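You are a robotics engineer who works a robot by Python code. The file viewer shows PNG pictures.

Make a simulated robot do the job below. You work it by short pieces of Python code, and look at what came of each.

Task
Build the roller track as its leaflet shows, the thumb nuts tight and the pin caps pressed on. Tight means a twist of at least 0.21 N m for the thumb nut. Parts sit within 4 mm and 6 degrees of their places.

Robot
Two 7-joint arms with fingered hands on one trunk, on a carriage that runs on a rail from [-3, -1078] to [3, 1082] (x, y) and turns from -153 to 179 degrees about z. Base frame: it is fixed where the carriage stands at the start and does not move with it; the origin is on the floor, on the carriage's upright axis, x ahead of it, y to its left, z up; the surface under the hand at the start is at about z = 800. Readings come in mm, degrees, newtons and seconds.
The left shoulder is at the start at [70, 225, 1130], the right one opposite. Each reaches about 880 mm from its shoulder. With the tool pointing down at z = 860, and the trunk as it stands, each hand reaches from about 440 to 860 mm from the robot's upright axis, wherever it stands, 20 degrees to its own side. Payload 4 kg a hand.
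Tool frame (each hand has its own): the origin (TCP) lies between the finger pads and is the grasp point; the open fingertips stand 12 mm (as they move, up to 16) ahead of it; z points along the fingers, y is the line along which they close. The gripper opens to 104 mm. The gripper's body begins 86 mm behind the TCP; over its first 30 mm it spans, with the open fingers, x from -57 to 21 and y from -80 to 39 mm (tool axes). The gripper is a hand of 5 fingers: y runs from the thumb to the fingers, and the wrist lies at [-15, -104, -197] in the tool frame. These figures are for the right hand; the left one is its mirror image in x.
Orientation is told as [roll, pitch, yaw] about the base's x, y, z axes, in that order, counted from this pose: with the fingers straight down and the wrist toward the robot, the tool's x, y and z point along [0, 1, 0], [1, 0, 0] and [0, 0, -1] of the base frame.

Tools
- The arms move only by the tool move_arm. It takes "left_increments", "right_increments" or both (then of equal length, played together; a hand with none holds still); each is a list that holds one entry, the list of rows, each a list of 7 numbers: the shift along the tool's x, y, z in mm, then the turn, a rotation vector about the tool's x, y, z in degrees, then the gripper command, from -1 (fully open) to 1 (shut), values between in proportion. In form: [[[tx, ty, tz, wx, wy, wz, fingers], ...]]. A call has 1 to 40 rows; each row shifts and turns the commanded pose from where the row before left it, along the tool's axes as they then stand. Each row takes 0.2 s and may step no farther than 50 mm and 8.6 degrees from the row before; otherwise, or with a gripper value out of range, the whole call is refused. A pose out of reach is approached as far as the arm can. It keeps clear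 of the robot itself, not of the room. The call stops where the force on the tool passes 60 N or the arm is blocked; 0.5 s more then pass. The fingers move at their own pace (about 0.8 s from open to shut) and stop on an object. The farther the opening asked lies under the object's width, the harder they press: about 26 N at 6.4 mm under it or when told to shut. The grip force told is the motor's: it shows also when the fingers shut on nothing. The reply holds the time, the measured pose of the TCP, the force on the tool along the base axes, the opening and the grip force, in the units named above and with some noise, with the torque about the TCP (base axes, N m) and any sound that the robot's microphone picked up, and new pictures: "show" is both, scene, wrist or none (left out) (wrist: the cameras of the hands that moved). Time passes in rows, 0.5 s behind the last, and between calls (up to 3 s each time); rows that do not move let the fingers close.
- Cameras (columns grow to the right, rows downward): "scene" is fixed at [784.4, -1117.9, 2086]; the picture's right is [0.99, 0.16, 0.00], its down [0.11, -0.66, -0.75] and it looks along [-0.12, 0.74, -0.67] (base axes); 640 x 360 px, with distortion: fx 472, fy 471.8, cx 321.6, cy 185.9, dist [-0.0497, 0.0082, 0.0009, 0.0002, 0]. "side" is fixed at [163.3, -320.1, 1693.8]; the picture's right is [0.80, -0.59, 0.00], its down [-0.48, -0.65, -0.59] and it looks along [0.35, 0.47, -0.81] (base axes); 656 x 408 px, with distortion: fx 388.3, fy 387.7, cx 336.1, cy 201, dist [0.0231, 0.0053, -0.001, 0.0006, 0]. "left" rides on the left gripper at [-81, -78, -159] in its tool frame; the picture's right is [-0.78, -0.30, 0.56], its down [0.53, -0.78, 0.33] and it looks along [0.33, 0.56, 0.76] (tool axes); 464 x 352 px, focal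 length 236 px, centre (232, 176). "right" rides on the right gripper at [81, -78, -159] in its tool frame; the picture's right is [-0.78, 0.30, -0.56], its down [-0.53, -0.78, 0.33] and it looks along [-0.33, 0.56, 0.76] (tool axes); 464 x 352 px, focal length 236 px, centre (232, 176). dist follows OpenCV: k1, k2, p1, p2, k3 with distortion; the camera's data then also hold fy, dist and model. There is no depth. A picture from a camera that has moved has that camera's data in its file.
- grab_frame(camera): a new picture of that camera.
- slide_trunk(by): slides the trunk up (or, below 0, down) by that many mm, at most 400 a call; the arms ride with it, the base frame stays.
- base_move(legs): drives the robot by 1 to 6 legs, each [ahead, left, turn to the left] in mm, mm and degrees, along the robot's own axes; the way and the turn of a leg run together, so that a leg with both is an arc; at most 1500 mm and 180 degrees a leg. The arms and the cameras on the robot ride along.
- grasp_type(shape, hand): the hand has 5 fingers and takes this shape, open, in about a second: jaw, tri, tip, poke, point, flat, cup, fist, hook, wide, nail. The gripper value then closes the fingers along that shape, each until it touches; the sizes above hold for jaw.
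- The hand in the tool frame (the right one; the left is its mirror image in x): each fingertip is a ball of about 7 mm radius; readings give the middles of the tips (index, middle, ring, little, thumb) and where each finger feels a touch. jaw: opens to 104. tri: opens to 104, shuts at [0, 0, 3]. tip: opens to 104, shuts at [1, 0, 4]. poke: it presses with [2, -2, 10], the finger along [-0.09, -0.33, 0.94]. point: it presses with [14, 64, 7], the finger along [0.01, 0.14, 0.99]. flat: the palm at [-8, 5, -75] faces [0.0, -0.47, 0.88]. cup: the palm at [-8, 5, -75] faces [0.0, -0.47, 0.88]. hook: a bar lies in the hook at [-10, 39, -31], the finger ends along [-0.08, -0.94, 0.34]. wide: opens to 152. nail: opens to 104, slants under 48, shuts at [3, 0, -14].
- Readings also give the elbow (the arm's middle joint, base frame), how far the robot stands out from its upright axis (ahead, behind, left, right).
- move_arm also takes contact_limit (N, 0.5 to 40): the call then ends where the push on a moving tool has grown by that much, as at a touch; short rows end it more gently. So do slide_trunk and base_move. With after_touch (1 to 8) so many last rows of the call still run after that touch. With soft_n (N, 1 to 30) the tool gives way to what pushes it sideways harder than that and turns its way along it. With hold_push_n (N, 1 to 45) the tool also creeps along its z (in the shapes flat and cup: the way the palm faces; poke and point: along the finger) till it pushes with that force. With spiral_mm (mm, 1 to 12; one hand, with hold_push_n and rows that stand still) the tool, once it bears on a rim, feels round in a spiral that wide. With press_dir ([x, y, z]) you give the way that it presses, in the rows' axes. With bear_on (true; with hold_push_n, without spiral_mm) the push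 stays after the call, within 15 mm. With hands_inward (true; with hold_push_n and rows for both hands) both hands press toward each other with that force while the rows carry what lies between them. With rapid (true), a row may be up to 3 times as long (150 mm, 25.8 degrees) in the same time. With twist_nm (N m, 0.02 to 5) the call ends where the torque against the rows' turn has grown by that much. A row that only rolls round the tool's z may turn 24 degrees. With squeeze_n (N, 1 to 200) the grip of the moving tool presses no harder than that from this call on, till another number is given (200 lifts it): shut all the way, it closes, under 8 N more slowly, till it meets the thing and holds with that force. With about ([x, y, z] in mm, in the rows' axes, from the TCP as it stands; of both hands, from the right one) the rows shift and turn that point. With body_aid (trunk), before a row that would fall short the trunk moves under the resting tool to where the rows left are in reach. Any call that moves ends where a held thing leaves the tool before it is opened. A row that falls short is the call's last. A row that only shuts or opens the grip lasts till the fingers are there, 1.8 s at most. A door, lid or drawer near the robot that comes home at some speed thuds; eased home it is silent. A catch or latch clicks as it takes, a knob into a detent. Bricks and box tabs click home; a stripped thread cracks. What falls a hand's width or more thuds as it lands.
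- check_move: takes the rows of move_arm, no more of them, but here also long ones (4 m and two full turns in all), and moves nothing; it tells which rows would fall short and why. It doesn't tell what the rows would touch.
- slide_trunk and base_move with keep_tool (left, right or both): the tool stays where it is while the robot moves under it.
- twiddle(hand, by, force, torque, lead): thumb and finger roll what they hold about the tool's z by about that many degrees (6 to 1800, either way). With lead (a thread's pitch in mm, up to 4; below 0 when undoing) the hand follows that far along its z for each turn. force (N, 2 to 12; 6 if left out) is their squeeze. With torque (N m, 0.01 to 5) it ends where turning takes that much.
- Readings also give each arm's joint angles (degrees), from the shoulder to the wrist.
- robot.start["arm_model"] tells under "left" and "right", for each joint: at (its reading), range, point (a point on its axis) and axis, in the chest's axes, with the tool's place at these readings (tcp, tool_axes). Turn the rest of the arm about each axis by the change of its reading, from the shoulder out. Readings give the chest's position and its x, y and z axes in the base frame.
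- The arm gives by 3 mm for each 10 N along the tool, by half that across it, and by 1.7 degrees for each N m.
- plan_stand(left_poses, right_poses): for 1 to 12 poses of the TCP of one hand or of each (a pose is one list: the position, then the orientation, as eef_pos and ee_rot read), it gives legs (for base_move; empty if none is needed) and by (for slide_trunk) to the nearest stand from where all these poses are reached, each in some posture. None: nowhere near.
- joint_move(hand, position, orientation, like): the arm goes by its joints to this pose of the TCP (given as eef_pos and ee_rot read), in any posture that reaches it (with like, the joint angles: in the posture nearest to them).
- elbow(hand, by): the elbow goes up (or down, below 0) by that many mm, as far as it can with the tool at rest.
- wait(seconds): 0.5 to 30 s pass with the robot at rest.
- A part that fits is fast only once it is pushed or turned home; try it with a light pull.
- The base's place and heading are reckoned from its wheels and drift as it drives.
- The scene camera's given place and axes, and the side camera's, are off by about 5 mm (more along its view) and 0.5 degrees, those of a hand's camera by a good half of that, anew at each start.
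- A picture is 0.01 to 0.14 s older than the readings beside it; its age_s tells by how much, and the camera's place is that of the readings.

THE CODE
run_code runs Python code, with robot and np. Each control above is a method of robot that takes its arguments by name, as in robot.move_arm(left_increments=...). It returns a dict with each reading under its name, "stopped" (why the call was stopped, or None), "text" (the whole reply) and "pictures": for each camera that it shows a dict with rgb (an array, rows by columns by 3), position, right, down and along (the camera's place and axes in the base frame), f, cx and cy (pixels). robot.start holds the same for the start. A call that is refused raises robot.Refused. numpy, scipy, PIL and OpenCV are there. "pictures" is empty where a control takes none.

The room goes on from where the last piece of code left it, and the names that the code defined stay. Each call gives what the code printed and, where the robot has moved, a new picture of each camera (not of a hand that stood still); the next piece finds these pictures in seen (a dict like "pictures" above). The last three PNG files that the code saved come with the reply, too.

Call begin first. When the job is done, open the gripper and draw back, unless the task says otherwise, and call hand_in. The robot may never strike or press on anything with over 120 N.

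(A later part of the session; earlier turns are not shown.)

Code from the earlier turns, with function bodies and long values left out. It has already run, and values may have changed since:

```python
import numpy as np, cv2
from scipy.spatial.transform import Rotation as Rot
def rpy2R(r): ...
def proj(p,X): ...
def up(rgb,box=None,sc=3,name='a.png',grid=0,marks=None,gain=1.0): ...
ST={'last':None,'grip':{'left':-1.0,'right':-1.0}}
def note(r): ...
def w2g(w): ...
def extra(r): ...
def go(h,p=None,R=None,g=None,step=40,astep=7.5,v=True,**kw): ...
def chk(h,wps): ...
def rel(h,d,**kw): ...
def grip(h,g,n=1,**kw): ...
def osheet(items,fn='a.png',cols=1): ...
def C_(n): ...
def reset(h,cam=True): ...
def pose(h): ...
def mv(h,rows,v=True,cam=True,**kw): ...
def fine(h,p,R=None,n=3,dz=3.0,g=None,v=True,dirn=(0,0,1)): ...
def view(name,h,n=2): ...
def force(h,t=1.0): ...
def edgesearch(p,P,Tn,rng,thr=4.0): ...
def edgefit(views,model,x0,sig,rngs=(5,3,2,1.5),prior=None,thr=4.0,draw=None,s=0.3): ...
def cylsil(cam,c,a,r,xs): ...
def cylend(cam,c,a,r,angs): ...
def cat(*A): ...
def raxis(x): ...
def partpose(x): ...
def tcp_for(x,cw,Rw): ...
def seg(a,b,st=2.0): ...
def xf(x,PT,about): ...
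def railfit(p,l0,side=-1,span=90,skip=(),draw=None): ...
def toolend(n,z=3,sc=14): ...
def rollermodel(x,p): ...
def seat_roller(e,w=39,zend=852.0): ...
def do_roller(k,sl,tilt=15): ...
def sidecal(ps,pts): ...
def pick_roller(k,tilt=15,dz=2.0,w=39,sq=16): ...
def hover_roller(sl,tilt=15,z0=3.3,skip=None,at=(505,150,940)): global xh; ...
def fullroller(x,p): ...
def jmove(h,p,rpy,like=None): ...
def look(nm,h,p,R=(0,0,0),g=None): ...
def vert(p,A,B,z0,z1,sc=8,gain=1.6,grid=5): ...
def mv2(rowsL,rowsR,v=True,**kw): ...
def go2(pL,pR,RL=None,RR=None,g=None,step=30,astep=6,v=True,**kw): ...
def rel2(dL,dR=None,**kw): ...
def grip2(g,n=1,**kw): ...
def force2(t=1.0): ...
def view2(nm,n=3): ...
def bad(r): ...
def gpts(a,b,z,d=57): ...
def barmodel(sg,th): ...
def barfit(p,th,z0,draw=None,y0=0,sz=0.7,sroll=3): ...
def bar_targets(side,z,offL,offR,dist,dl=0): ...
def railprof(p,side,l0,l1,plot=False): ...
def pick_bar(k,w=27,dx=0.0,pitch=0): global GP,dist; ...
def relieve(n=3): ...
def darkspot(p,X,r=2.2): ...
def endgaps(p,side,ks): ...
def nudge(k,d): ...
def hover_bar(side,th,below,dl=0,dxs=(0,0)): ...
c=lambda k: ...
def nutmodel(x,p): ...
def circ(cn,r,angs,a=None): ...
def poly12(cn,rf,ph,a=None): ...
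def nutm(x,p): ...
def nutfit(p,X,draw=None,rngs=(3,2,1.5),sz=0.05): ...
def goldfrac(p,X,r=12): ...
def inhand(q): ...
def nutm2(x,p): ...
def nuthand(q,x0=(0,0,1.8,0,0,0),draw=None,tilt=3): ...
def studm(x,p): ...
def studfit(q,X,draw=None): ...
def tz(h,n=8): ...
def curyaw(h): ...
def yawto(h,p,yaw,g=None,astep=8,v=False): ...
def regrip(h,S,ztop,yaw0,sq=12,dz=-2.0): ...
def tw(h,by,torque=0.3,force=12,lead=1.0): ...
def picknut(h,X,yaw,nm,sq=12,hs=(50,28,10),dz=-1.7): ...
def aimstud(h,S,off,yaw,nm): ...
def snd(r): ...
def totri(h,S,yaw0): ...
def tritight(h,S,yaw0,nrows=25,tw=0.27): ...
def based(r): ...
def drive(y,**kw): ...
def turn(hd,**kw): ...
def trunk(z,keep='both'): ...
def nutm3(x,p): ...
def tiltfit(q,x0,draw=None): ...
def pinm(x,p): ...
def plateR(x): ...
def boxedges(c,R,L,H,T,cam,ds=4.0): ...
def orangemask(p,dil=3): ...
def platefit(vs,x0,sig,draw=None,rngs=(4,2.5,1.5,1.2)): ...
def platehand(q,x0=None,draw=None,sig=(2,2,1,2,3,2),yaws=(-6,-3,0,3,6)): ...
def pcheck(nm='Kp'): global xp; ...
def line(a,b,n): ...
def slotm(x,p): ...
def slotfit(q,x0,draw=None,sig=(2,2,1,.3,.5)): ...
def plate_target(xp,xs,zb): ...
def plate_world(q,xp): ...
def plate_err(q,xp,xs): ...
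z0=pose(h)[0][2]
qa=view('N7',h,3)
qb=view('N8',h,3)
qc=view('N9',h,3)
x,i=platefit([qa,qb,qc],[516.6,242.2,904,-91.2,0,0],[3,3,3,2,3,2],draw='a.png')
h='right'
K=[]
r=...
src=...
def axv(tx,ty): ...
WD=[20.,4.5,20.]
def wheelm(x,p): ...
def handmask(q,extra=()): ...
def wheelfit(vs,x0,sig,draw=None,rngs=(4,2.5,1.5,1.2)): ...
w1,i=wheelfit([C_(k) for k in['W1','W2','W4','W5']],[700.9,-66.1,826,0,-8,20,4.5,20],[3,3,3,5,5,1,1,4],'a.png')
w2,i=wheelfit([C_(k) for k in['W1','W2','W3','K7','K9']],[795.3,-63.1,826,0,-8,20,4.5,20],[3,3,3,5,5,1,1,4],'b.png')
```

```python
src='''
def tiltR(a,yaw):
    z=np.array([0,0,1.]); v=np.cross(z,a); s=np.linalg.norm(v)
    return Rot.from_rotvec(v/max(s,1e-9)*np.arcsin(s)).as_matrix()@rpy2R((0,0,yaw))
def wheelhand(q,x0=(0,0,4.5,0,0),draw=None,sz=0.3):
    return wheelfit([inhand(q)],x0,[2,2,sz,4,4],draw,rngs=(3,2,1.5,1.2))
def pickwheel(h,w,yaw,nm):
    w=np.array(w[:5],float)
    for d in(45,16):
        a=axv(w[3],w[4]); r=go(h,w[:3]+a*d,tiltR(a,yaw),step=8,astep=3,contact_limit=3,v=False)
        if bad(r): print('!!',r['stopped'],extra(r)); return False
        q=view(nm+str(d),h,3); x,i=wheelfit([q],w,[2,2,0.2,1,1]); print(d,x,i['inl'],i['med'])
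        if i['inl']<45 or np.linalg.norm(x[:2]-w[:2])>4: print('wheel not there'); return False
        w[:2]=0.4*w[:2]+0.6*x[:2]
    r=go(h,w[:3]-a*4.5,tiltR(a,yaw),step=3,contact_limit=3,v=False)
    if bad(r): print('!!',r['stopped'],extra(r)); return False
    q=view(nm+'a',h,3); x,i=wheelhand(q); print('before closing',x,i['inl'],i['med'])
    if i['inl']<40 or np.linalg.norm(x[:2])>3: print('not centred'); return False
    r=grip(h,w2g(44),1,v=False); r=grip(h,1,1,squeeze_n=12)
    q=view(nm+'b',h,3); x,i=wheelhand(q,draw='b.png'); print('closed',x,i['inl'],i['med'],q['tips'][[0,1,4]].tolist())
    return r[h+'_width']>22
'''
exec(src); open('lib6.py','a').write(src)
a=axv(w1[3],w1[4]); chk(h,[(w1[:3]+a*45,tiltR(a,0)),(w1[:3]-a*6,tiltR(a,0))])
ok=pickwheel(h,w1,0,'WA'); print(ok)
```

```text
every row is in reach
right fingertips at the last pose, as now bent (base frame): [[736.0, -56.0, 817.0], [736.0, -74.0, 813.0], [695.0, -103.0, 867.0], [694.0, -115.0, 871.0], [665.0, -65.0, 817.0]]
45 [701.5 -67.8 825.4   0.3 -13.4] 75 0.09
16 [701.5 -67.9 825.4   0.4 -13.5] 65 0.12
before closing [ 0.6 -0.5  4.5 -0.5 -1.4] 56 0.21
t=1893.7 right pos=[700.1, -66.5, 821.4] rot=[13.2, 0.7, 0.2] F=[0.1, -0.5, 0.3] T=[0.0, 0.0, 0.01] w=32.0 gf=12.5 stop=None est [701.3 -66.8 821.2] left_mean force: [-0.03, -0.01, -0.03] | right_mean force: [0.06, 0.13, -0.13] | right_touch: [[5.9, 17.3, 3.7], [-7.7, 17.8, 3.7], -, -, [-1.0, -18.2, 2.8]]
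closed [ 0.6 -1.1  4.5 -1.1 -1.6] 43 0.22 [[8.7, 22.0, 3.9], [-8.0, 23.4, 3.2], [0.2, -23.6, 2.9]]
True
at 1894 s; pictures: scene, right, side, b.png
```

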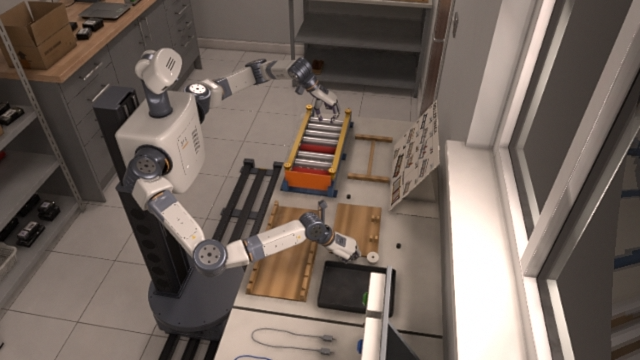

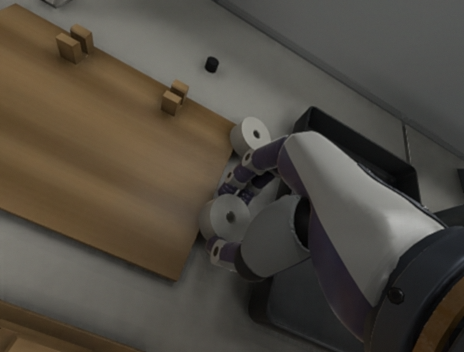

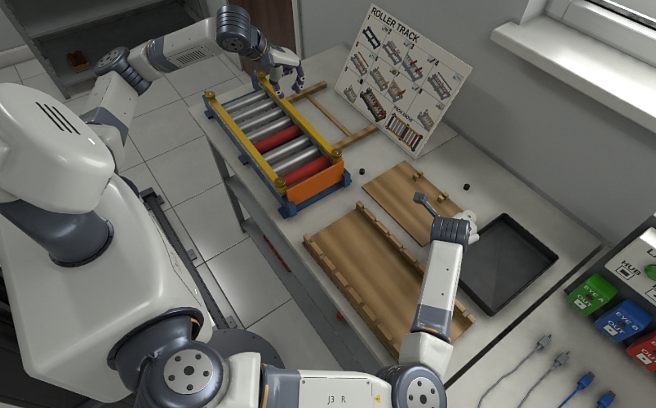

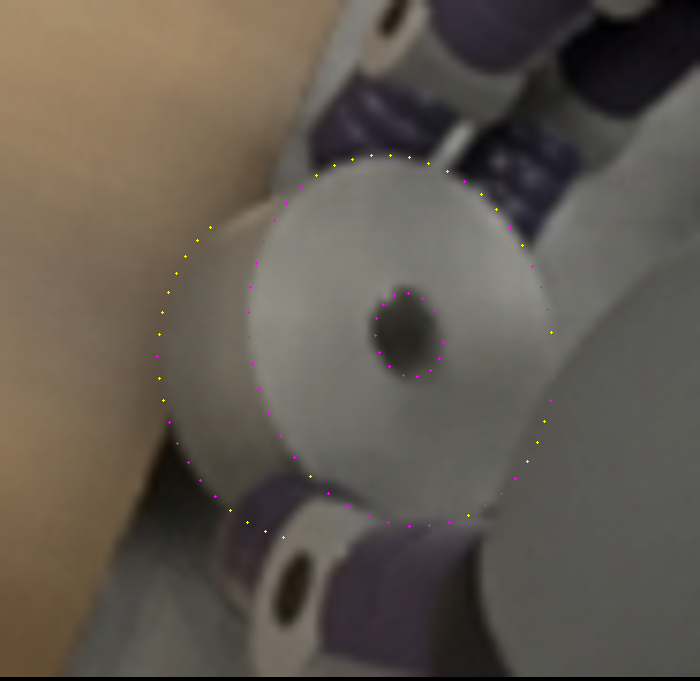

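```python
r=go(h,pose(h)[0]+a*24,None,step=8,v=False); r=rel(h,(0,0,60),step=20,v=False)
r=go(h,(560,-190,1020),(0,0,0),step=25,astep=4)
q=view('WAc',h,3); xw,i=wheelhand(q,draw='b.png'); print(xw,i,q['tips'][[0,1,4]].tolist(),force(h))
r=trunk(1230); r=drive(930)
q=view('WAd',h,3); xw,i=wheelhand(q,draw='b.png'); print(xw,i,ST['last'].get('right_touch'))
```

```text
t=1898.8 right pos=[560.5, -192.2, 1020.7] rot=[0.0, 0.1, 0.2] F=[-0.8, -1.1, -0.5] T=[0.02, -0.01, 0.01] w=31.9 gf=11.8 stop=None est [ 560.6 -191.  1019.9] right_touch: [[6.2, 18.0, 2.9], [-6.8, 17.7, 4.8], -, -, [-1.0, -17.8, 2.2]]
[ 0.6 -1.2  4.5 -0.9 -0. ] {'n': 63, 'inl': 55, 'med': 0.13, 'sd': [0.18, 0.17, 0.28, 0.9, 0.71]} [[8.7, 22.0, 3.9], [-8.0, 23.4, 3.2], [0.4, -22.9, 2.8]] [ 0.4  0.  -0.2]
base [-1.8, 101.0, -1.0] chest z 1233.3 None | L [ 560.4  421.1 1039.8] [ 0.1 -0.  -0.2] | R [ 560.8 -191.3 1019.5] [0.1 0.2 0.1] []
base [4.9, 941.1, -2.6] chest z 1230.4 None | L [ 569.7 1243.6 1041.4] [ 0.1 -0.1 -1.3] | R [ 557.3  632.1 1019.8] [-0.   0.2 -1. ] []
[ 0.5 -1.8  4.5  0.7 -0.8] {'n': 58, 'inl': 50, 'med': 0.17, 'sd': [0.2, 0.19, 0.29, 1.09, 0.93]} [[5.6, 17.6, 4.3], [-8.0, 17.9, 3.7], None, None, [-1.3, -18.5, 2.8]]
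at 1908 s; pictures: scene, right, left, side, b.png
```

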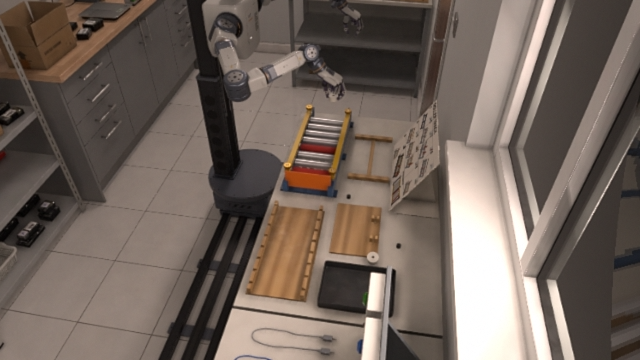

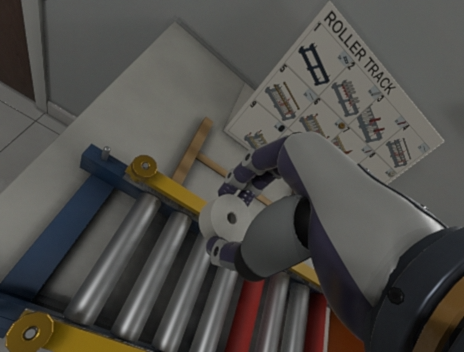

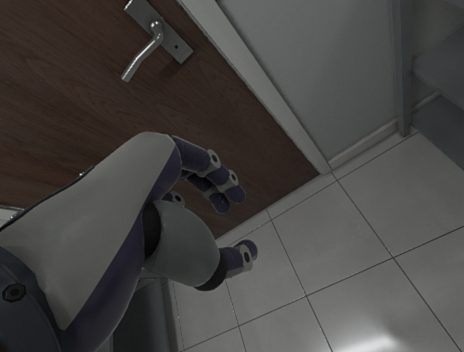

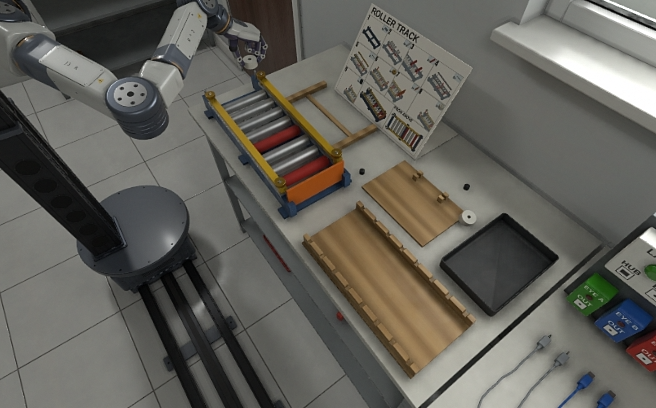

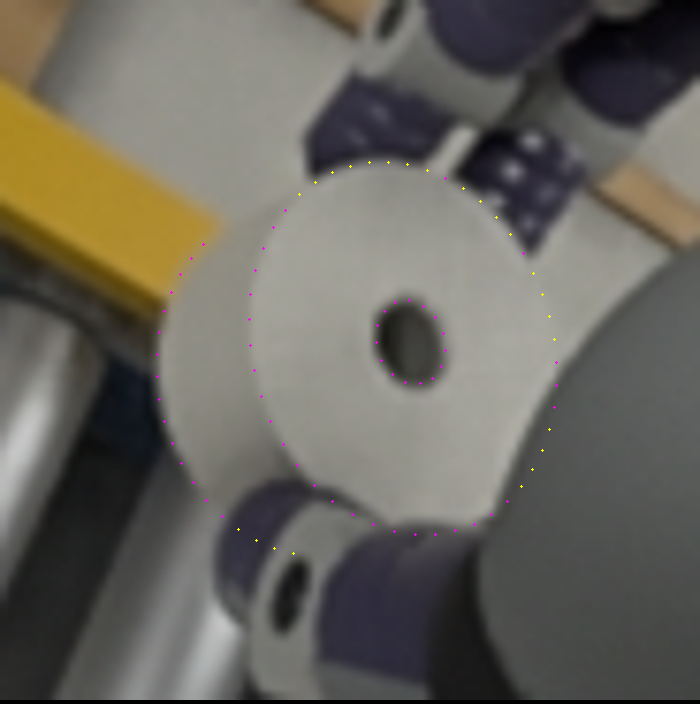

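```python
PIN={'N':np.array([437.8,755.5,891]),'F':np.array([617.6,752.1,891])}
src='''
def pinfit(vs,X,draw=None,rngs=(4,2.5,1.5,1.2),sz=0.3):
    vs=[dict(p,mask=handmask(p)) for p in vs]
    return edgefit(vs,pinm,[*X,4.0],[3,3,sz,.1],rngs=rngs,thr=2.5,draw=draw)
'''
exec(src); open('lib6.py','a').write(src)
print('nut',nutfit(q,[616.5,705.2,907.6],rngs=(5,3,2,1.5)))
X=PIN['F']; V=[]
for k,(d,yw) in enumerate([((0,-45,950),0),((-25,-25,945),0),((0,-22,940),0)]):
    r=go(h,(X[0]+d[0],X[1]+d[1],d[2]),(0,0,yw),step=20,v=False); q=view('WAp%d'%k,h,3); V.append(q); print(pinfit([q],X))
xpin,i=pinfit(V,X,'a.png'); print(xpin,i,wheelhand(q))
```

```text
nut (array([616.1, 704.7, 907.6,   4.6,  14.4]), {'n': 63, 'inl': 53, 'med': 0.17, 'sd': [0.18, 0.21, 0.05, 3.77, 0.13]})
(array([616. , 752.8, 891. ,   4. ]), {'n': 38, 'inl': 33, 'med': 0.1, 'sd': [0.39, 0.21, 0.3, 0.08]})
(array([616.9, 752.5, 891. ,   4. ]), {'n': 37, 'inl': 30, 'med': 0.14, 'sd': [0.51, 0.34, 0.3, 0.09]})
(array([617.6, 752.4, 891. ,   4. ]), {'n': 39, 'inl': 36, 'med': 0.11, 'sd': [0.33, 0.25, 0.3, 0.08]})
[617.6 752.2 890.9   4. ] {'n': 115, 'inl': 103, 'med': 0.16, 'sd': [0.26, 0.17, 0.3, 0.07]} (array([ 0.6, -1.7,  4.5,  0.8, -0.3]), {'n': 55, 'inl': 48, 'med': 0.24, 'sd': [0.21, 0.23, 0.29, 1.25, 1.42]})
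at 1913 s; pictures: scene, right, side, a.png
```

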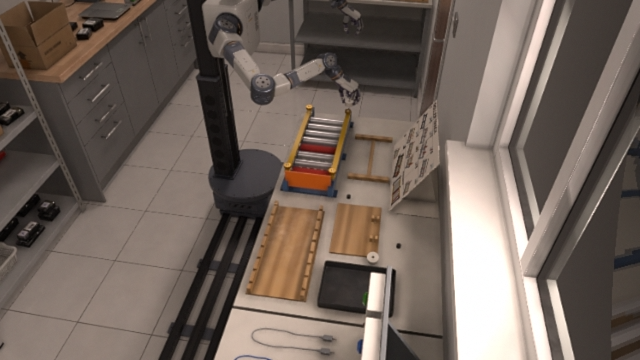

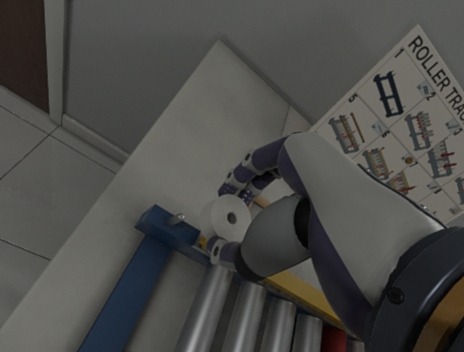

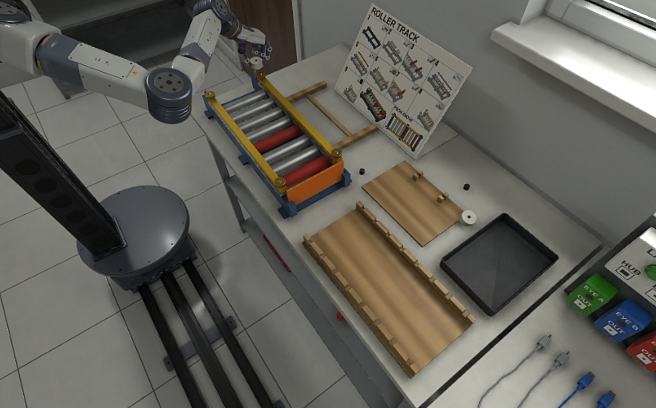

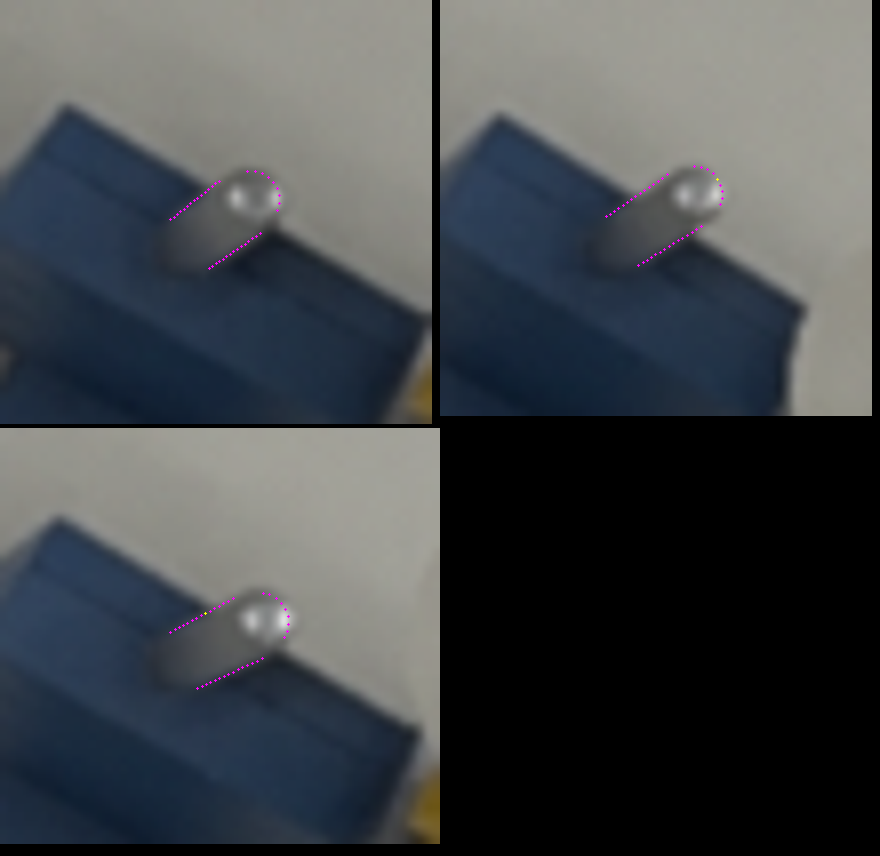

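```python
P=np.array([617.3,752.4,0]); T=P-np.array([0.4,-1.5,0])
r=go(h,(T[0],T[1],932),(0,0,0),step=10,v=False)
fine(h,(T[0],T[1],912),(0,0,0),n=3,dz=4)
q=view('WAe',h,2); xw,i=wheelhand(q); print(xw,i['inl'])
r=go(h,(T[0],T[1],898),(0,0,0),step=1.0,contact_limit=2.5,v=False)
print(r['stopped'],pose(h)[0],force(h),ST['last']['right_ft_torque'])
q=view('WAf',h,3); print(wheelhand(q))
up(q,(160,150,300,290),6,'a.png',gain=1.6)
```

```text
fine right est [617.  753.8 911.9] [0.04, -0.11, 0.0] F [0.0, 1.3, 0.3] w 31.0
[ 0.2 -1.2  4.5  0.4 -1. ] 51
None [617.  753.9 898. ] [-0.4 -1.   0.1] [-0.02, 0.0, 0.01]
(array([-0. , -1. ,  4.5,  0.3, -0.1]), {'n': 58, 'inl': 53, 'med': 0.21, 'sd': [0.19, 0.2, 0.29, 1.2, 1.19]})
at 1922 s; pictures: scene, right, side, a.png
```

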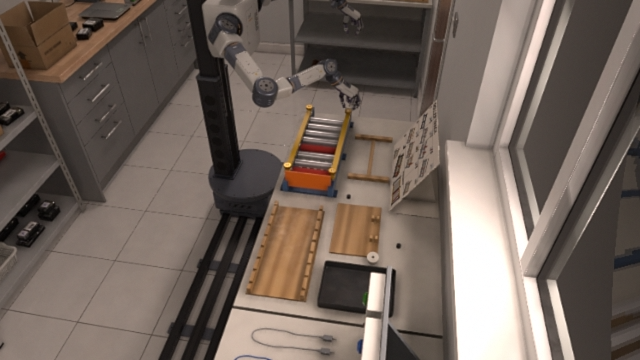

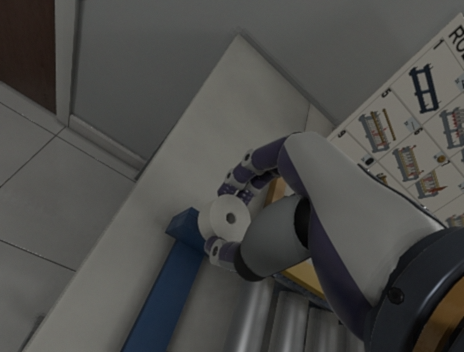

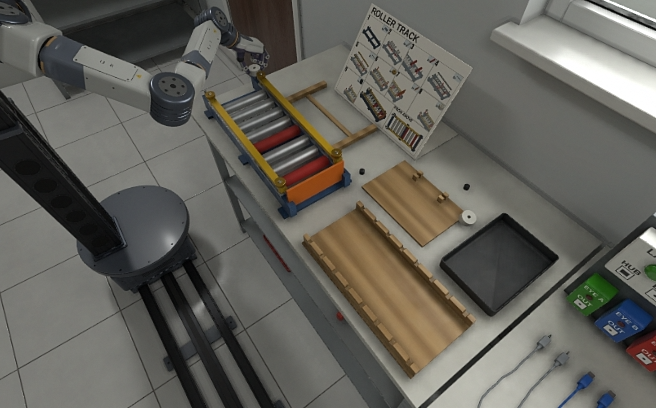

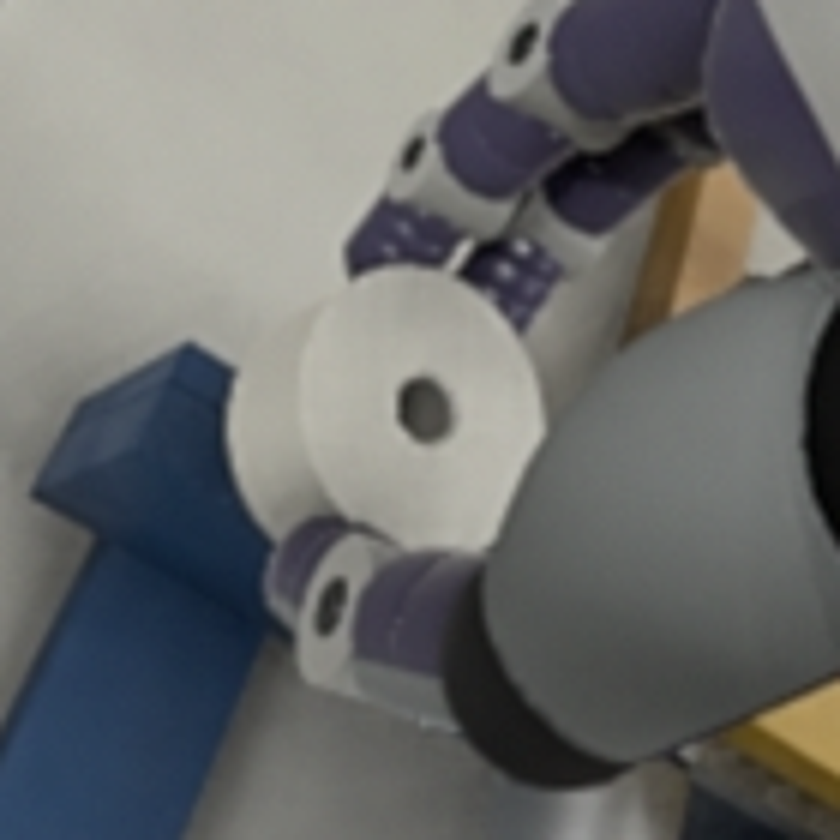

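```python
r=go(h,(T[0],T[1]-0.3,873),(0,0,0),step=1.2,contact_limit=3,v=False)
print(r['stopped'],pose(h)[0],force(h),ST['last']['right_ft_torque'],ST['last'].get('right_touch'),snd(r))
q=view('WAg',h,3); print(wheelhand(q))
up(q,(160,150,300,290),6,'a.png',gain=1.6)
```

```text
stopped in row 21 (right hand): the force on the tool changed by as much as was asked; the commanded pose now lies on the row's line, as far along as the tool got [616.2 753.  876.1] [0.1 0.1 0.8] [-0.01, 0.02, 0.01] [[7.3, 17.0, 3.5], [-8.5, 17.5, 3.9], None, None, [-1.0, -19.6, 3.2]] []
(array([ 0.2, -0.9,  4.5,  0.6,  1.7]), {'n': 51, 'inl': 37, 'med': 0.23, 'sd': [0.21, 0.26, 0.29, 1.03, 1.17]})
at 1928 s; pictures: scene, right, side, a.png
```

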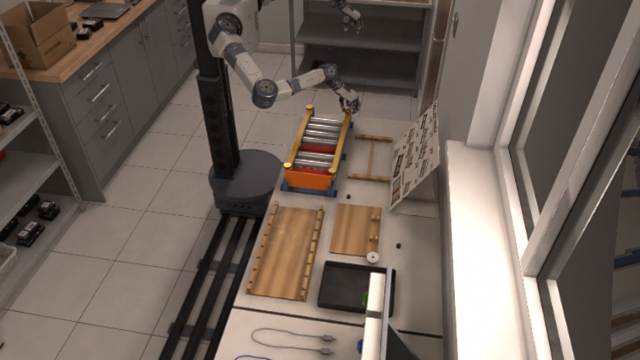

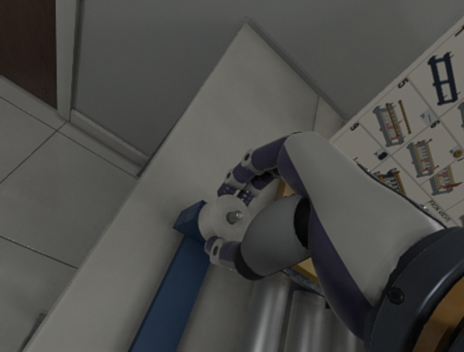

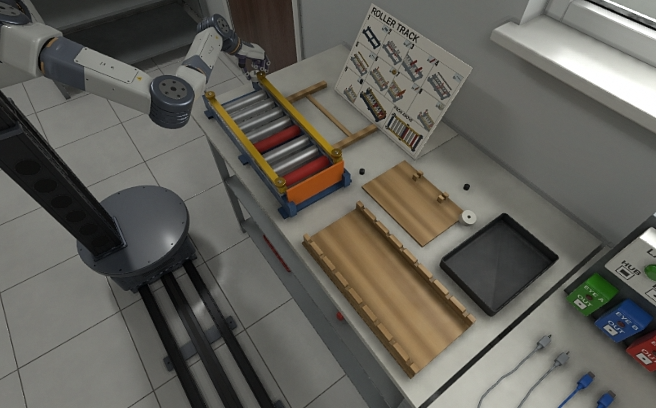

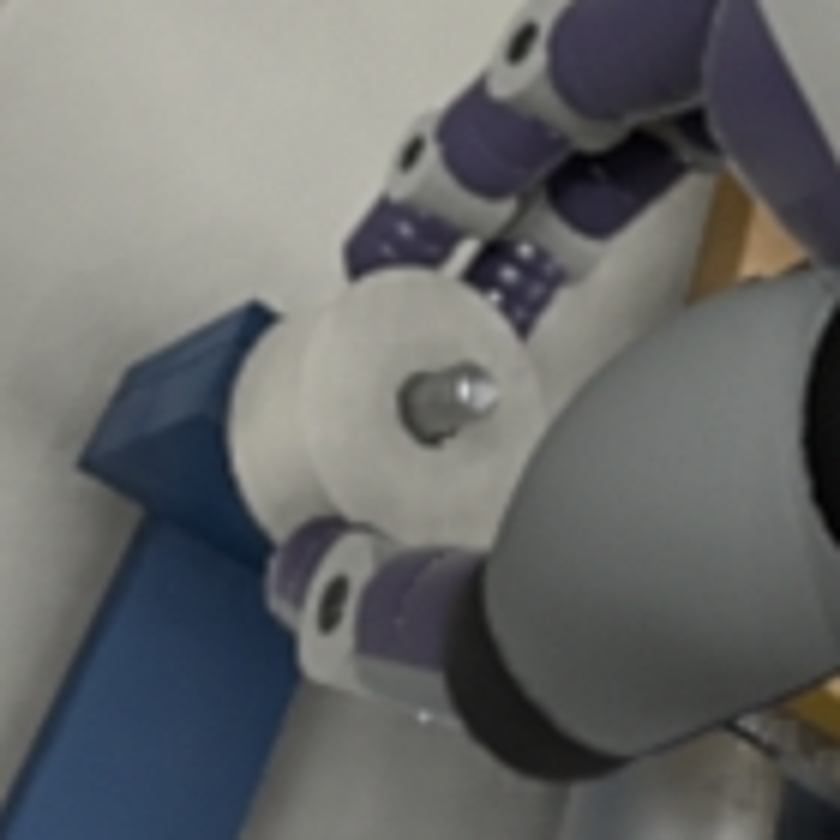

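```python
r=grip(h,w2g(54),3,v=False); r=rel(h,(0,0,45),step=8,contact_limit=4,v=False); print(r['stopped'])
q=view('WAh',h,3); print(wheelfit([q],[617.3,752.3,880.3,0,0],[2,2,.3,3,3],'b.png'))
r=go(h,(560,640,1020),(0,0,0),step=25,v=False)
r=drive(150); r=turn(3); r=trunk(1110)
r=go(h,(760,-110,930),(0,0,0),g=w2g(56),step=25,v=False); q=view('WB0',h,3)
w2n,i=wheelfit([q],w2[:5],[4,4,.3,1,1],rngs=(6,4,2.5,1.5,1.2)); print(w2n,i)
a=axv(w2n[3],w2n[4]); chk(h,[(w2n[:3]+a*45,tiltR(a,0)),(w2n[:3]-a*6,tiltR(a,0))])
```

```text
None
(array([616.9, 751.7, 880.4,   0.3,  -0.4]), {'n': 77, 'inl': 70, 'med': 0.13, 'sd': [0.16, 0.19, 0.29, 0.79, 0.89]})
base [0.3, 148.9, -1.5] chest z 1229.9 None | L [ 563.2  461.8 1042.4] [ 0.2 -0.1 -0.5] | R [ 564.  -142.9 1018.4] [0.1 0.  0.9] []
base [-1.2, 149.3, 3.1] chest z 1229.9 None | L [ 536.3  506.4 1041.6] [ 0.1 -0.1  4.1] | R [ 584.9  -96.2 1019.1] [-0.  -0.   5.6] []
base [-1.2, 149.3, 3.1] chest z 1113.3 None | L [ 535.4  505.5 1041.9] [ 0.1 -0.1  4.1] | R [ 585.9  -97.3 1020.5] [ 0.  -0.   5.6] []
[799.8 -64.5 824.9  -0.5 -15. ] {'n': 79, 'inl': 77, 'med': 0.06, 'sd': [0.19, 0.14, 0.29, 0.71, 0.73]}
every row is in reach
right fingertips at the last pose, as now bent (base frame): [[834.0, -54.0, 818.0], [835.0, -71.0, 813.0], [792.0, -102.0, 867.0], [791.0, -115.0, 869.0], [764.0, -63.0, 816.0]]
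at 1945 s; pictures: scene, right, left, side, b.png
```

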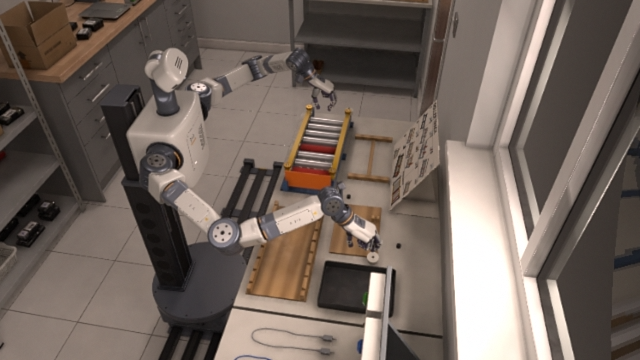

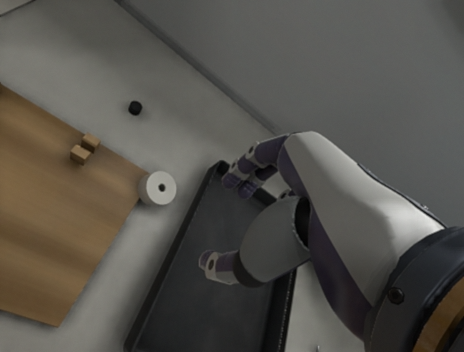

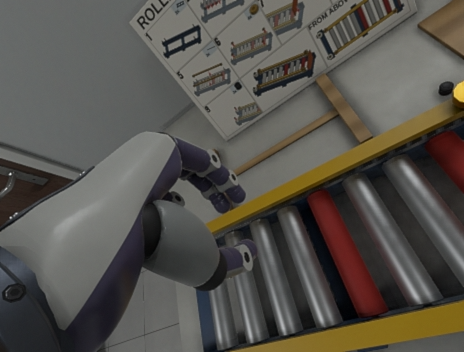

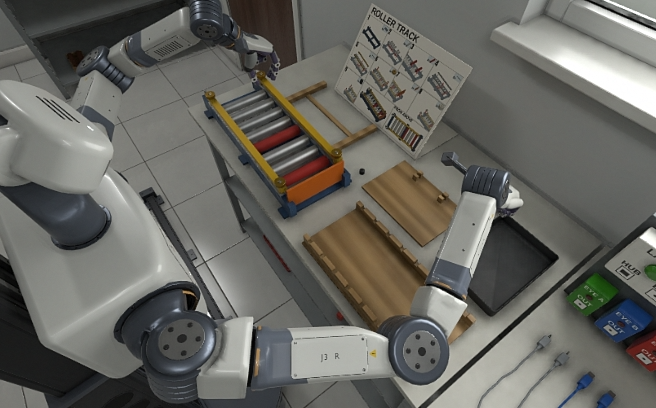

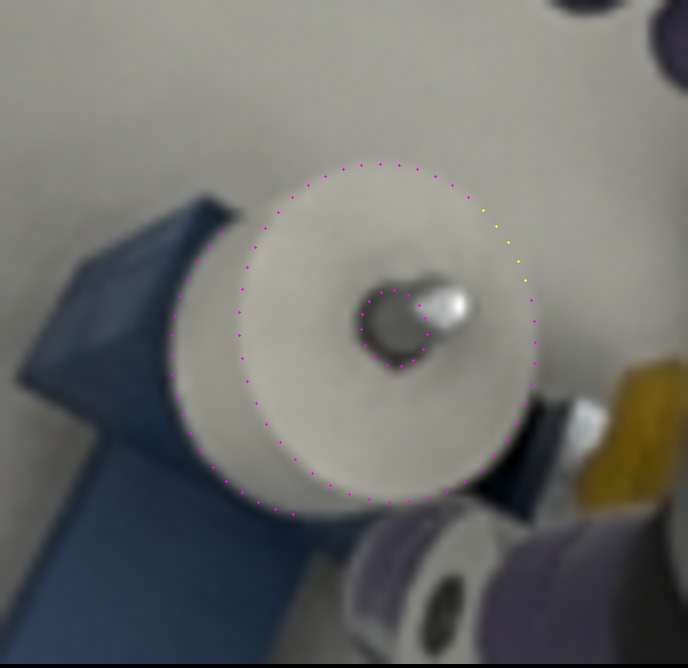

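```python
r=go(h,w2n[:3]+a*70,tiltR(a,0),step=15,astep=4,v=False)
ok=pickwheel(h,w2n,0,'WB'); print(ok)
if ok:
    r=go(h,pose(h)[0]+a*24,None,step=8,v=False); r=rel(h,(0,0,60),step=20,v=False)
    r=go(h,(570,-110,1020),(0,0,3),step=25,astep=4)
    q=view('WBc',h,3); xw,i=wheelhand(q,draw='b.png'); print(xw,i,q['tips'][[0,1,4]].tolist())
```

```text
45 [797.8 -64.  824.8  -0.2 -15.4] 77 0.11
16 [798.  -63.4 824.8  -0.2 -15.3] 74 0.14
before closing [-0.3  0.6  4.5  0.2 -0.9] 65 0.14
t=1955.4 right pos=[798.2, -63.3, 820.3] rot=[14.9, -0.2, 0.2] F=[-0.3, -0.3, 1.5] T=[-0.02, 0.0, -0.04] w=33.4 gf=8.7 stop=None est [798.3 -63.  820.3] left_mean force: [-0.04, -0.11, -0.12] | right_mean force: [0.13, 0.19, -0.16] | right_touch: [[5.1, 19.4, 4.0], [-7.3, 17.9, 3.8], -, -, [-1.2, -18.3, 2.7]]
closed [0.3 0.1 4.5 0.6 0.3] 53 0.22 [[9.9, 21.8, 3.4], [-8.6, 22.2, 4.8], [0.5, -25.1, 3.0]]
True
t=1960.9 right pos=[570.4, -110.3, 1019.0] rot=[0.2, -0.1, 2.8] F=[0.1, 0.1, -0.6] T=[0.02, 0.0, -0.03] w=30.7 gf=12.7 stop=None est [ 570.4 -109.6 1018.9] right_touch: [[6.7, 18.2, 3.5], [-6.2, 18.2, 4.1], -, -, [-2.2, -19.1, 3.0]]
[ 0.6  0.4  4.5 -0.2 -0.3] {'n': 68, 'inl': 63, 'med': 0.11, 'sd': [0.17, 0.16, 0.28, 0.89, 0.67]} [[9.9, 21.8, 3.4], [-8.6, 22.2, 4.8], [0.4, -24.1, 3.0]]
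at 1961 s; pictures: scene, right, side, b.png
```

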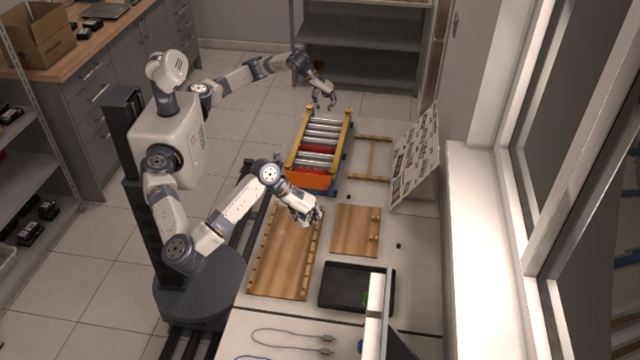

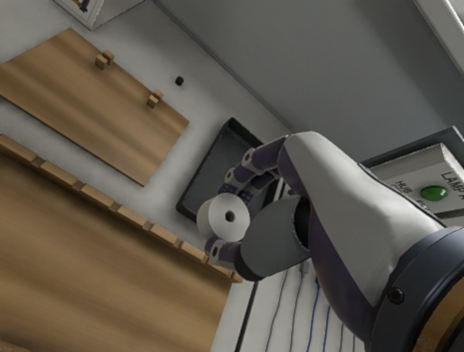

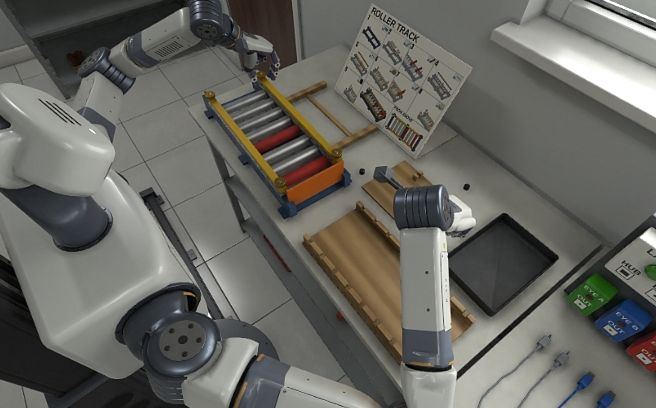

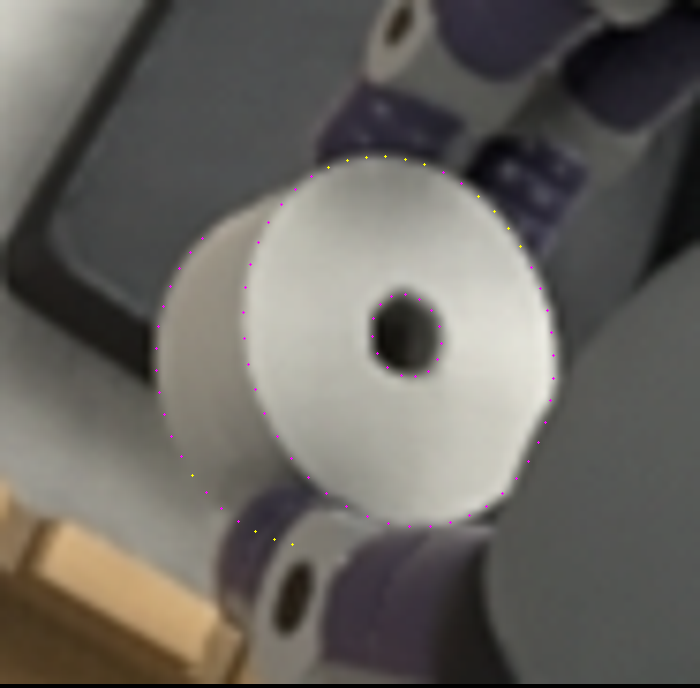

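```python
r=trunk(1260); r=turn(0); r=drive(930)
X=PIN['N']; V=[]
chk(h,[((X[0]+20,X[1]-45,960),(0,0,0)),((X[0]-15,X[1]-25,945),(0,0,0)),((X[0],X[1],872),(0,0,0))])
r=go(h,(X[0]+40,X[1]-50,965),(0,0,0),step=25,v=False)
for k,(d,yw) in enumerate([((15,-40,950),0),((-15,-25,945),0),((0,-22,940),0)]):
    r=go(h,(X[0]+d[0],X[1]+d[1],d[2]),(0,0,yw),step=20,v=False)
    if bad(r): print(r['stopped'],extra(r)); break
    q=view('WBp%d'%k,h,3); V.append(q); print(pinfit([q],X))
xpin,i=pinfit(V,X,'a.png'); xw,i2=wheelhand(q); print(xpin,i,xw,i2,ST['last'].get('right_touch'))
```

```text
base [-1.2, 149.3, 3.1] chest z 1261.7 None | L [ 536.9  506.  1041.7] [ 0.1 -0.1  4.1] | R [ 569.6 -109.1 1018.1] [ 0.1 -0.1  2.8] []
base [-1.1, 146.3, -0.3] chest z 1261.5 None | L [ 555.4  472.3 1042.2] [ 0.2 -0.   0.9] | R [ 555.6 -143.6 1018. ] [ 0.2 -0.1 -0.5] []
base [2.4, 926.1, -0.5] chest z 1260.3 None | L [ 560.6 1245.  1041.6] [ 0.2 -0.1  0.3] | R [ 554.2  628.9 1018.9] [ 0.1 -0.2 -1. ] []
every row is in reach
right fingertips at the last pose, as now bent (base frame): [[459.0, 766.0, 869.0], [459.0, 748.0, 869.0], [432.0, 732.0, 939.0], [432.0, 720.0, 943.0], [413.0, 757.0, 870.0]]
(array([438.1, 754.4, 891. ,   4. ]), {'n': 39, 'inl': 38, 'med': 0.12, 'sd': [0.24, 0.19, 0.3, 0.08]})
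(array([438.5, 755.8, 891. ,   4. ]), {'n': 39, 'inl': 39, 'med': 0.14, 'sd': [0.33, 0.22, 0.3, 0.08]})
(array([438.3, 754.6, 891. ,   4. ]), {'n': 39, 'inl': 38, 'med': 0.17, 'sd': [0.29, 0.24, 0.3, 0.08]})
[438.2 754.6 891.    4. ] {'n': 117, 'inl': 86, 'med': 0.23, 'sd': [0.2, 0.16, 0.3, 0.07]} [ 0.5 -0.   4.5  0.6 -0.1] {'n': 68, 'inl': 59, 'med': 0.2, 'sd': [0.18, 0.18, 0.29, 0.99, 0.81]} [[6.7, 18.3, 4.2], [-7.8, 17.6, 3.8], None, None, [-1.4, -19.4, 3.0]]
at 1975 s; pictures: scene, right, left, side, a.png
```

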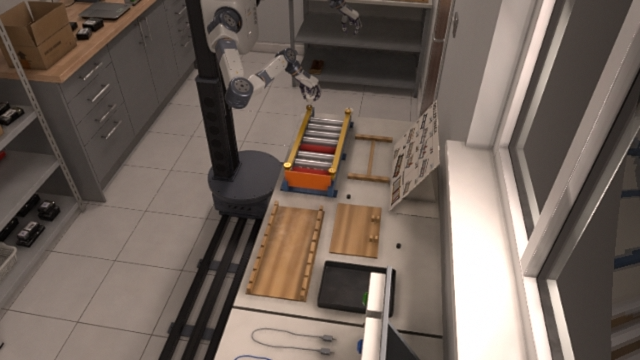

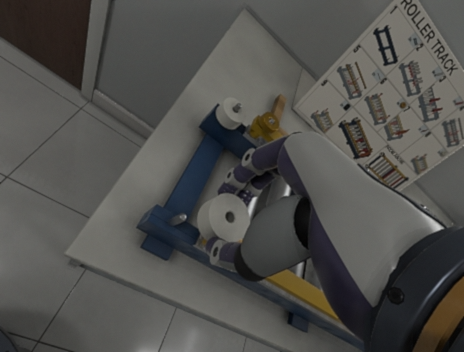

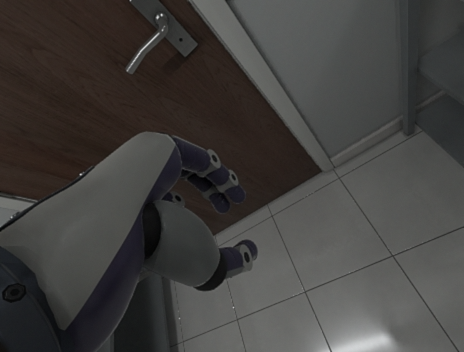

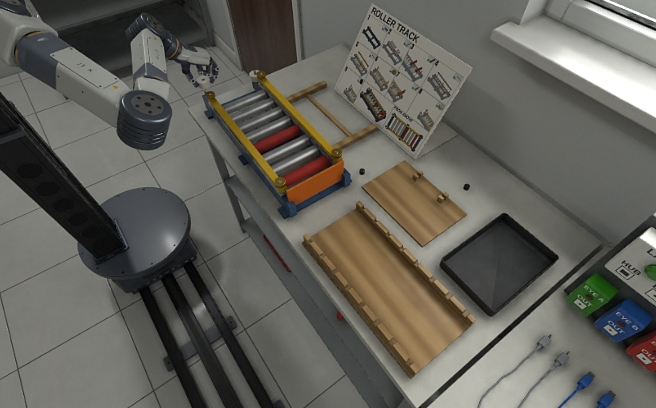

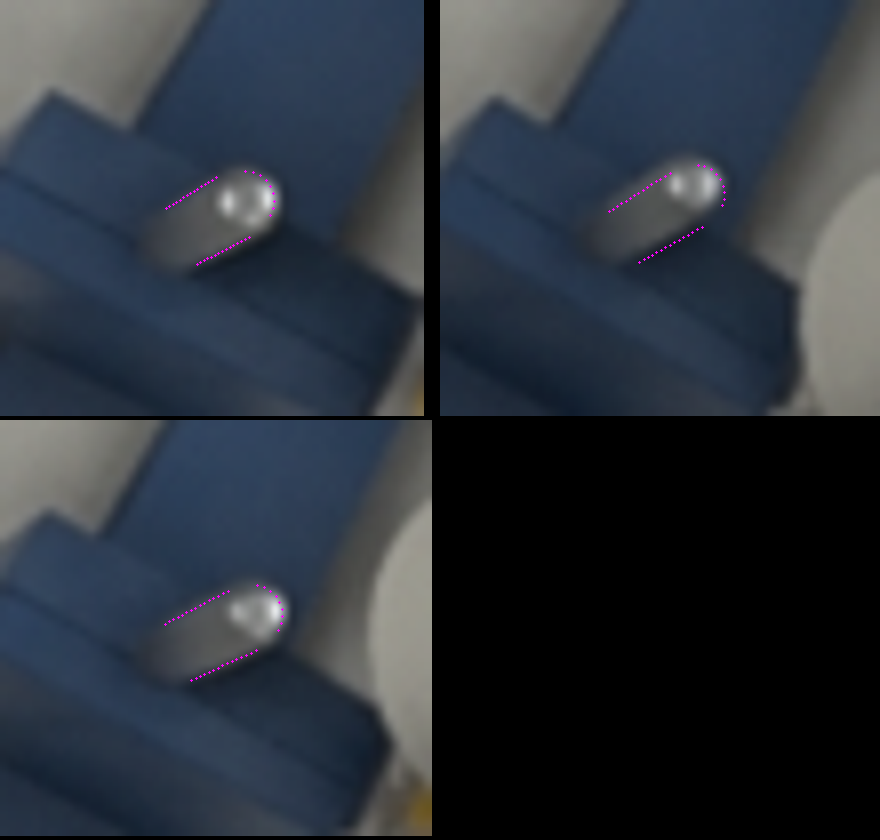

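```python
P=np.array([438.1,754.9,0]); T=P-np.array([0.4,-0.2,0])
r=go(h,(T[0],T[1],932),(0,0,0),step=10,v=False)
fine(h,(T[0],T[1],912),(0,0,0),n=3,dz=4)
q=view('WBe',h,2); xw,i=wheelhand(q); print(xw,i['inl'])
r=go(h,(T[0],T[1],898),(0,0,0),step=1.0,contact_limit=2.5,v=False)
F=force(h); print(r['stopped'],pose(h)[0],F)
q=view('WBf',h,3); xw,i=wheelhand(q); print(xw,i)
if not bad(r) and max(abs(xw[3]),abs(xw[4]))<4:
    r=go(h,(T[0]+0.15*F[0],T[1]+0.15*F[1],873),(0,0,0),step=1.2,contact_limit=3,v=False)
    print(r['stopped'],pose(h)[0],force(h),snd(r)); q=view('WBg',h,3); print(wheelhand(q))
up(q,(160,150,300,290),6,'a.png',gain=1.6)
```

```text
fine right est [437.9 755.1 912. ] [0.01, -0.13, -0.04] F [0.0, 0.6, 0.3] w 30.5
[ 0.5  0.   4.5  0.4 -0.1] 60
None [437.8 755.3 898. ] [-0.7 -0.1 -0.3]
[ 0.5 -0.   4.5  0.5 -0.3] {'n': 67, 'inl': 60, 'med': 0.18, 'sd': [0.17, 0.19, 0.29, 0.94, 0.84]}
stopped in row 21 (right hand): the force on the tool changed by as much as was asked; the commanded pose now lies on the row's line, as far along as the tool got [438.  754.4 875.6] [-0.9  1.6  0.8] []
(array([0.4, 0.2, 4.5, 0.6, 0.4]), {'n': 63, 'inl': 51, 'med': 0.3, 'sd': [0.18, 0.23, 0.29, 1.04, 1.03]})
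at 1990 s; pictures: scene, right, side, a.png
```

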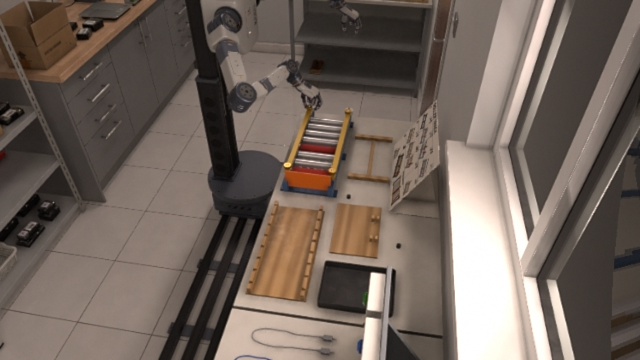

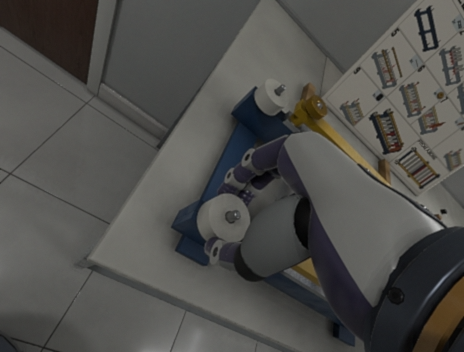

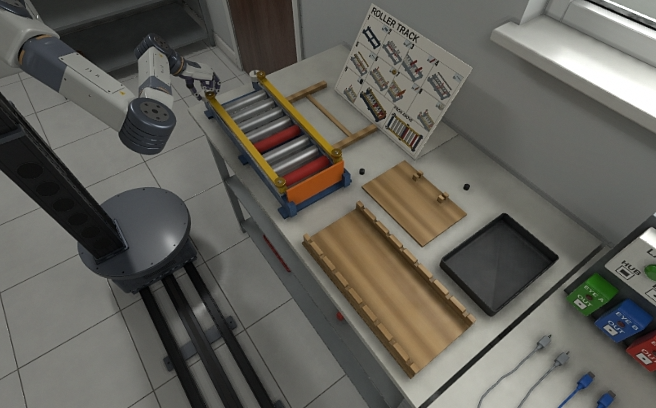

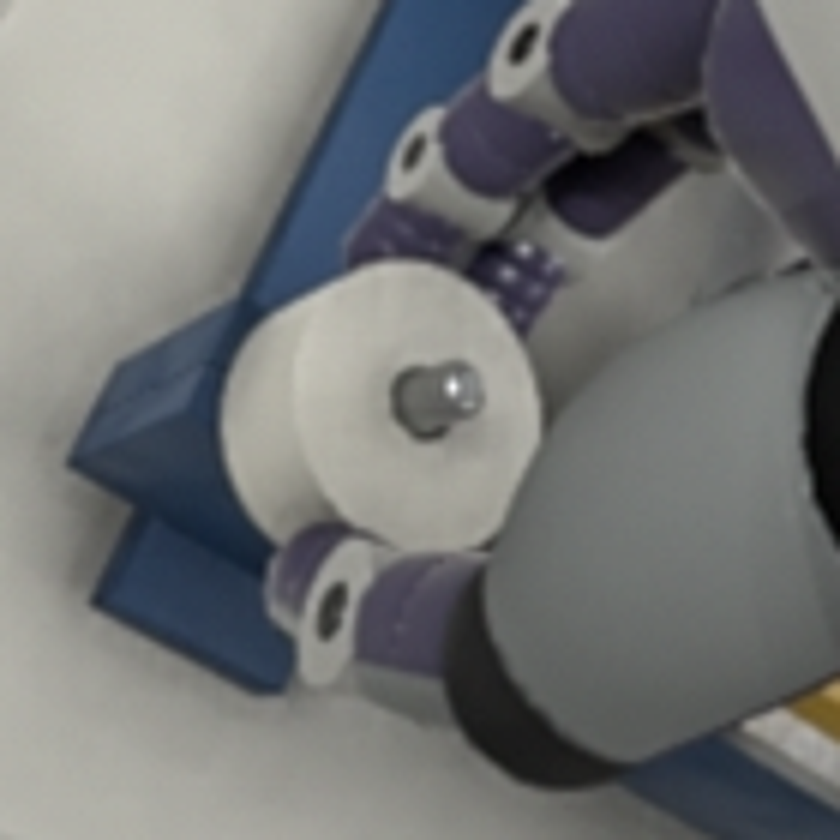

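```python
r=grip(h,w2g(54),3,v=False); r=rel(h,(0,0,45),step=8,contact_limit=4,v=False); print(r['stopped'])
V=[view('WBh',h,3)]
for k,(p,yw) in enumerate([((438,790,915),-35),((450,770,925),45)]):
    r=go(h,p,(0,0,yw),step=15,v=False); V.append(view('WBi%d'%k,h,3))
print(wheelfit(V,[438,754.9,880.3,0,0],[2,2,2,3,3],'b.png'))
r=rel(h,(0,0,50),step=20,v=False); r=go(h,(560,660,1020),(0,0,0),step=25,v=False)
r=note(robot.grasp_type(shape='tip',hand=h)); reset(h); ST['grip'][h]=-1; r=grip(h,w2g(30),2,v=False,squeeze_n=8)
r=drive(470); r=trunk(1150)
CAP={1:np.array([677.4,243.6,813.]),2:np.array([884.7,19.0,813.])}
K=[]
for nm,p,yw in [('C1',(690,190,900),0),('C2',(720,235,870),-40),('C3',(700,215,870),50),('C4',(677.4,243.6,850),0)]:
    if nm=='C1': r=go(h,(690,190,990),(0,0,0),step=25,v=False)
    r=go(h,p,(0,0,yw),step=15,astep=6,v=False,**({'contact_limit':4} if nm=='C4' else {}))
    if bad(r): print(nm,r['stopped'],extra(r)); break
    view(nm,h,4); K.append(nm)
ims=[]
for k in K:
    p=C_(k); uv=proj(p,CAP[1]-[0,0,6]); d=(CAP[1]-p['position'])@p['along']; hw=18*236/d
    im=up(p,(uv[0]-hw,uv[1]-hw,uv[0]+hw,uv[1]+hw),220/hw,None,gain=4,marks=proj(p,CAP[1])); ims.append(im.resize((440,440)))
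osheet(ims,'a.png',cols=4)
```

```text
None
(array([438.2, 755.6, 881. ,  -0. ,  -0.5]), {'n': 233, 'inl': 201, 'med': 0.21, 'sd': [0.12, 0.14, 0.27, 0.5, 0.55]})
base [0.9, 463.9, -0.8] chest z 1263.0 None | L [ 560.9  782.8 1041.5] [ 0.  -0.1  0.1] | R [ 557.5  196.2 1019. ] [0.3 0.4 0. ] []
base [-2.0, 459.9, -0.9] chest z 1151.6 None | L [ 560.9  779.7 1042.7] [ 0.1 -0.1 -0. ] | R [ 557.1  193.7 1019.9] [0.4 0.4 0.1] []
at 2025 s; pictures: scene, right, left, side, b.png, a.png
```

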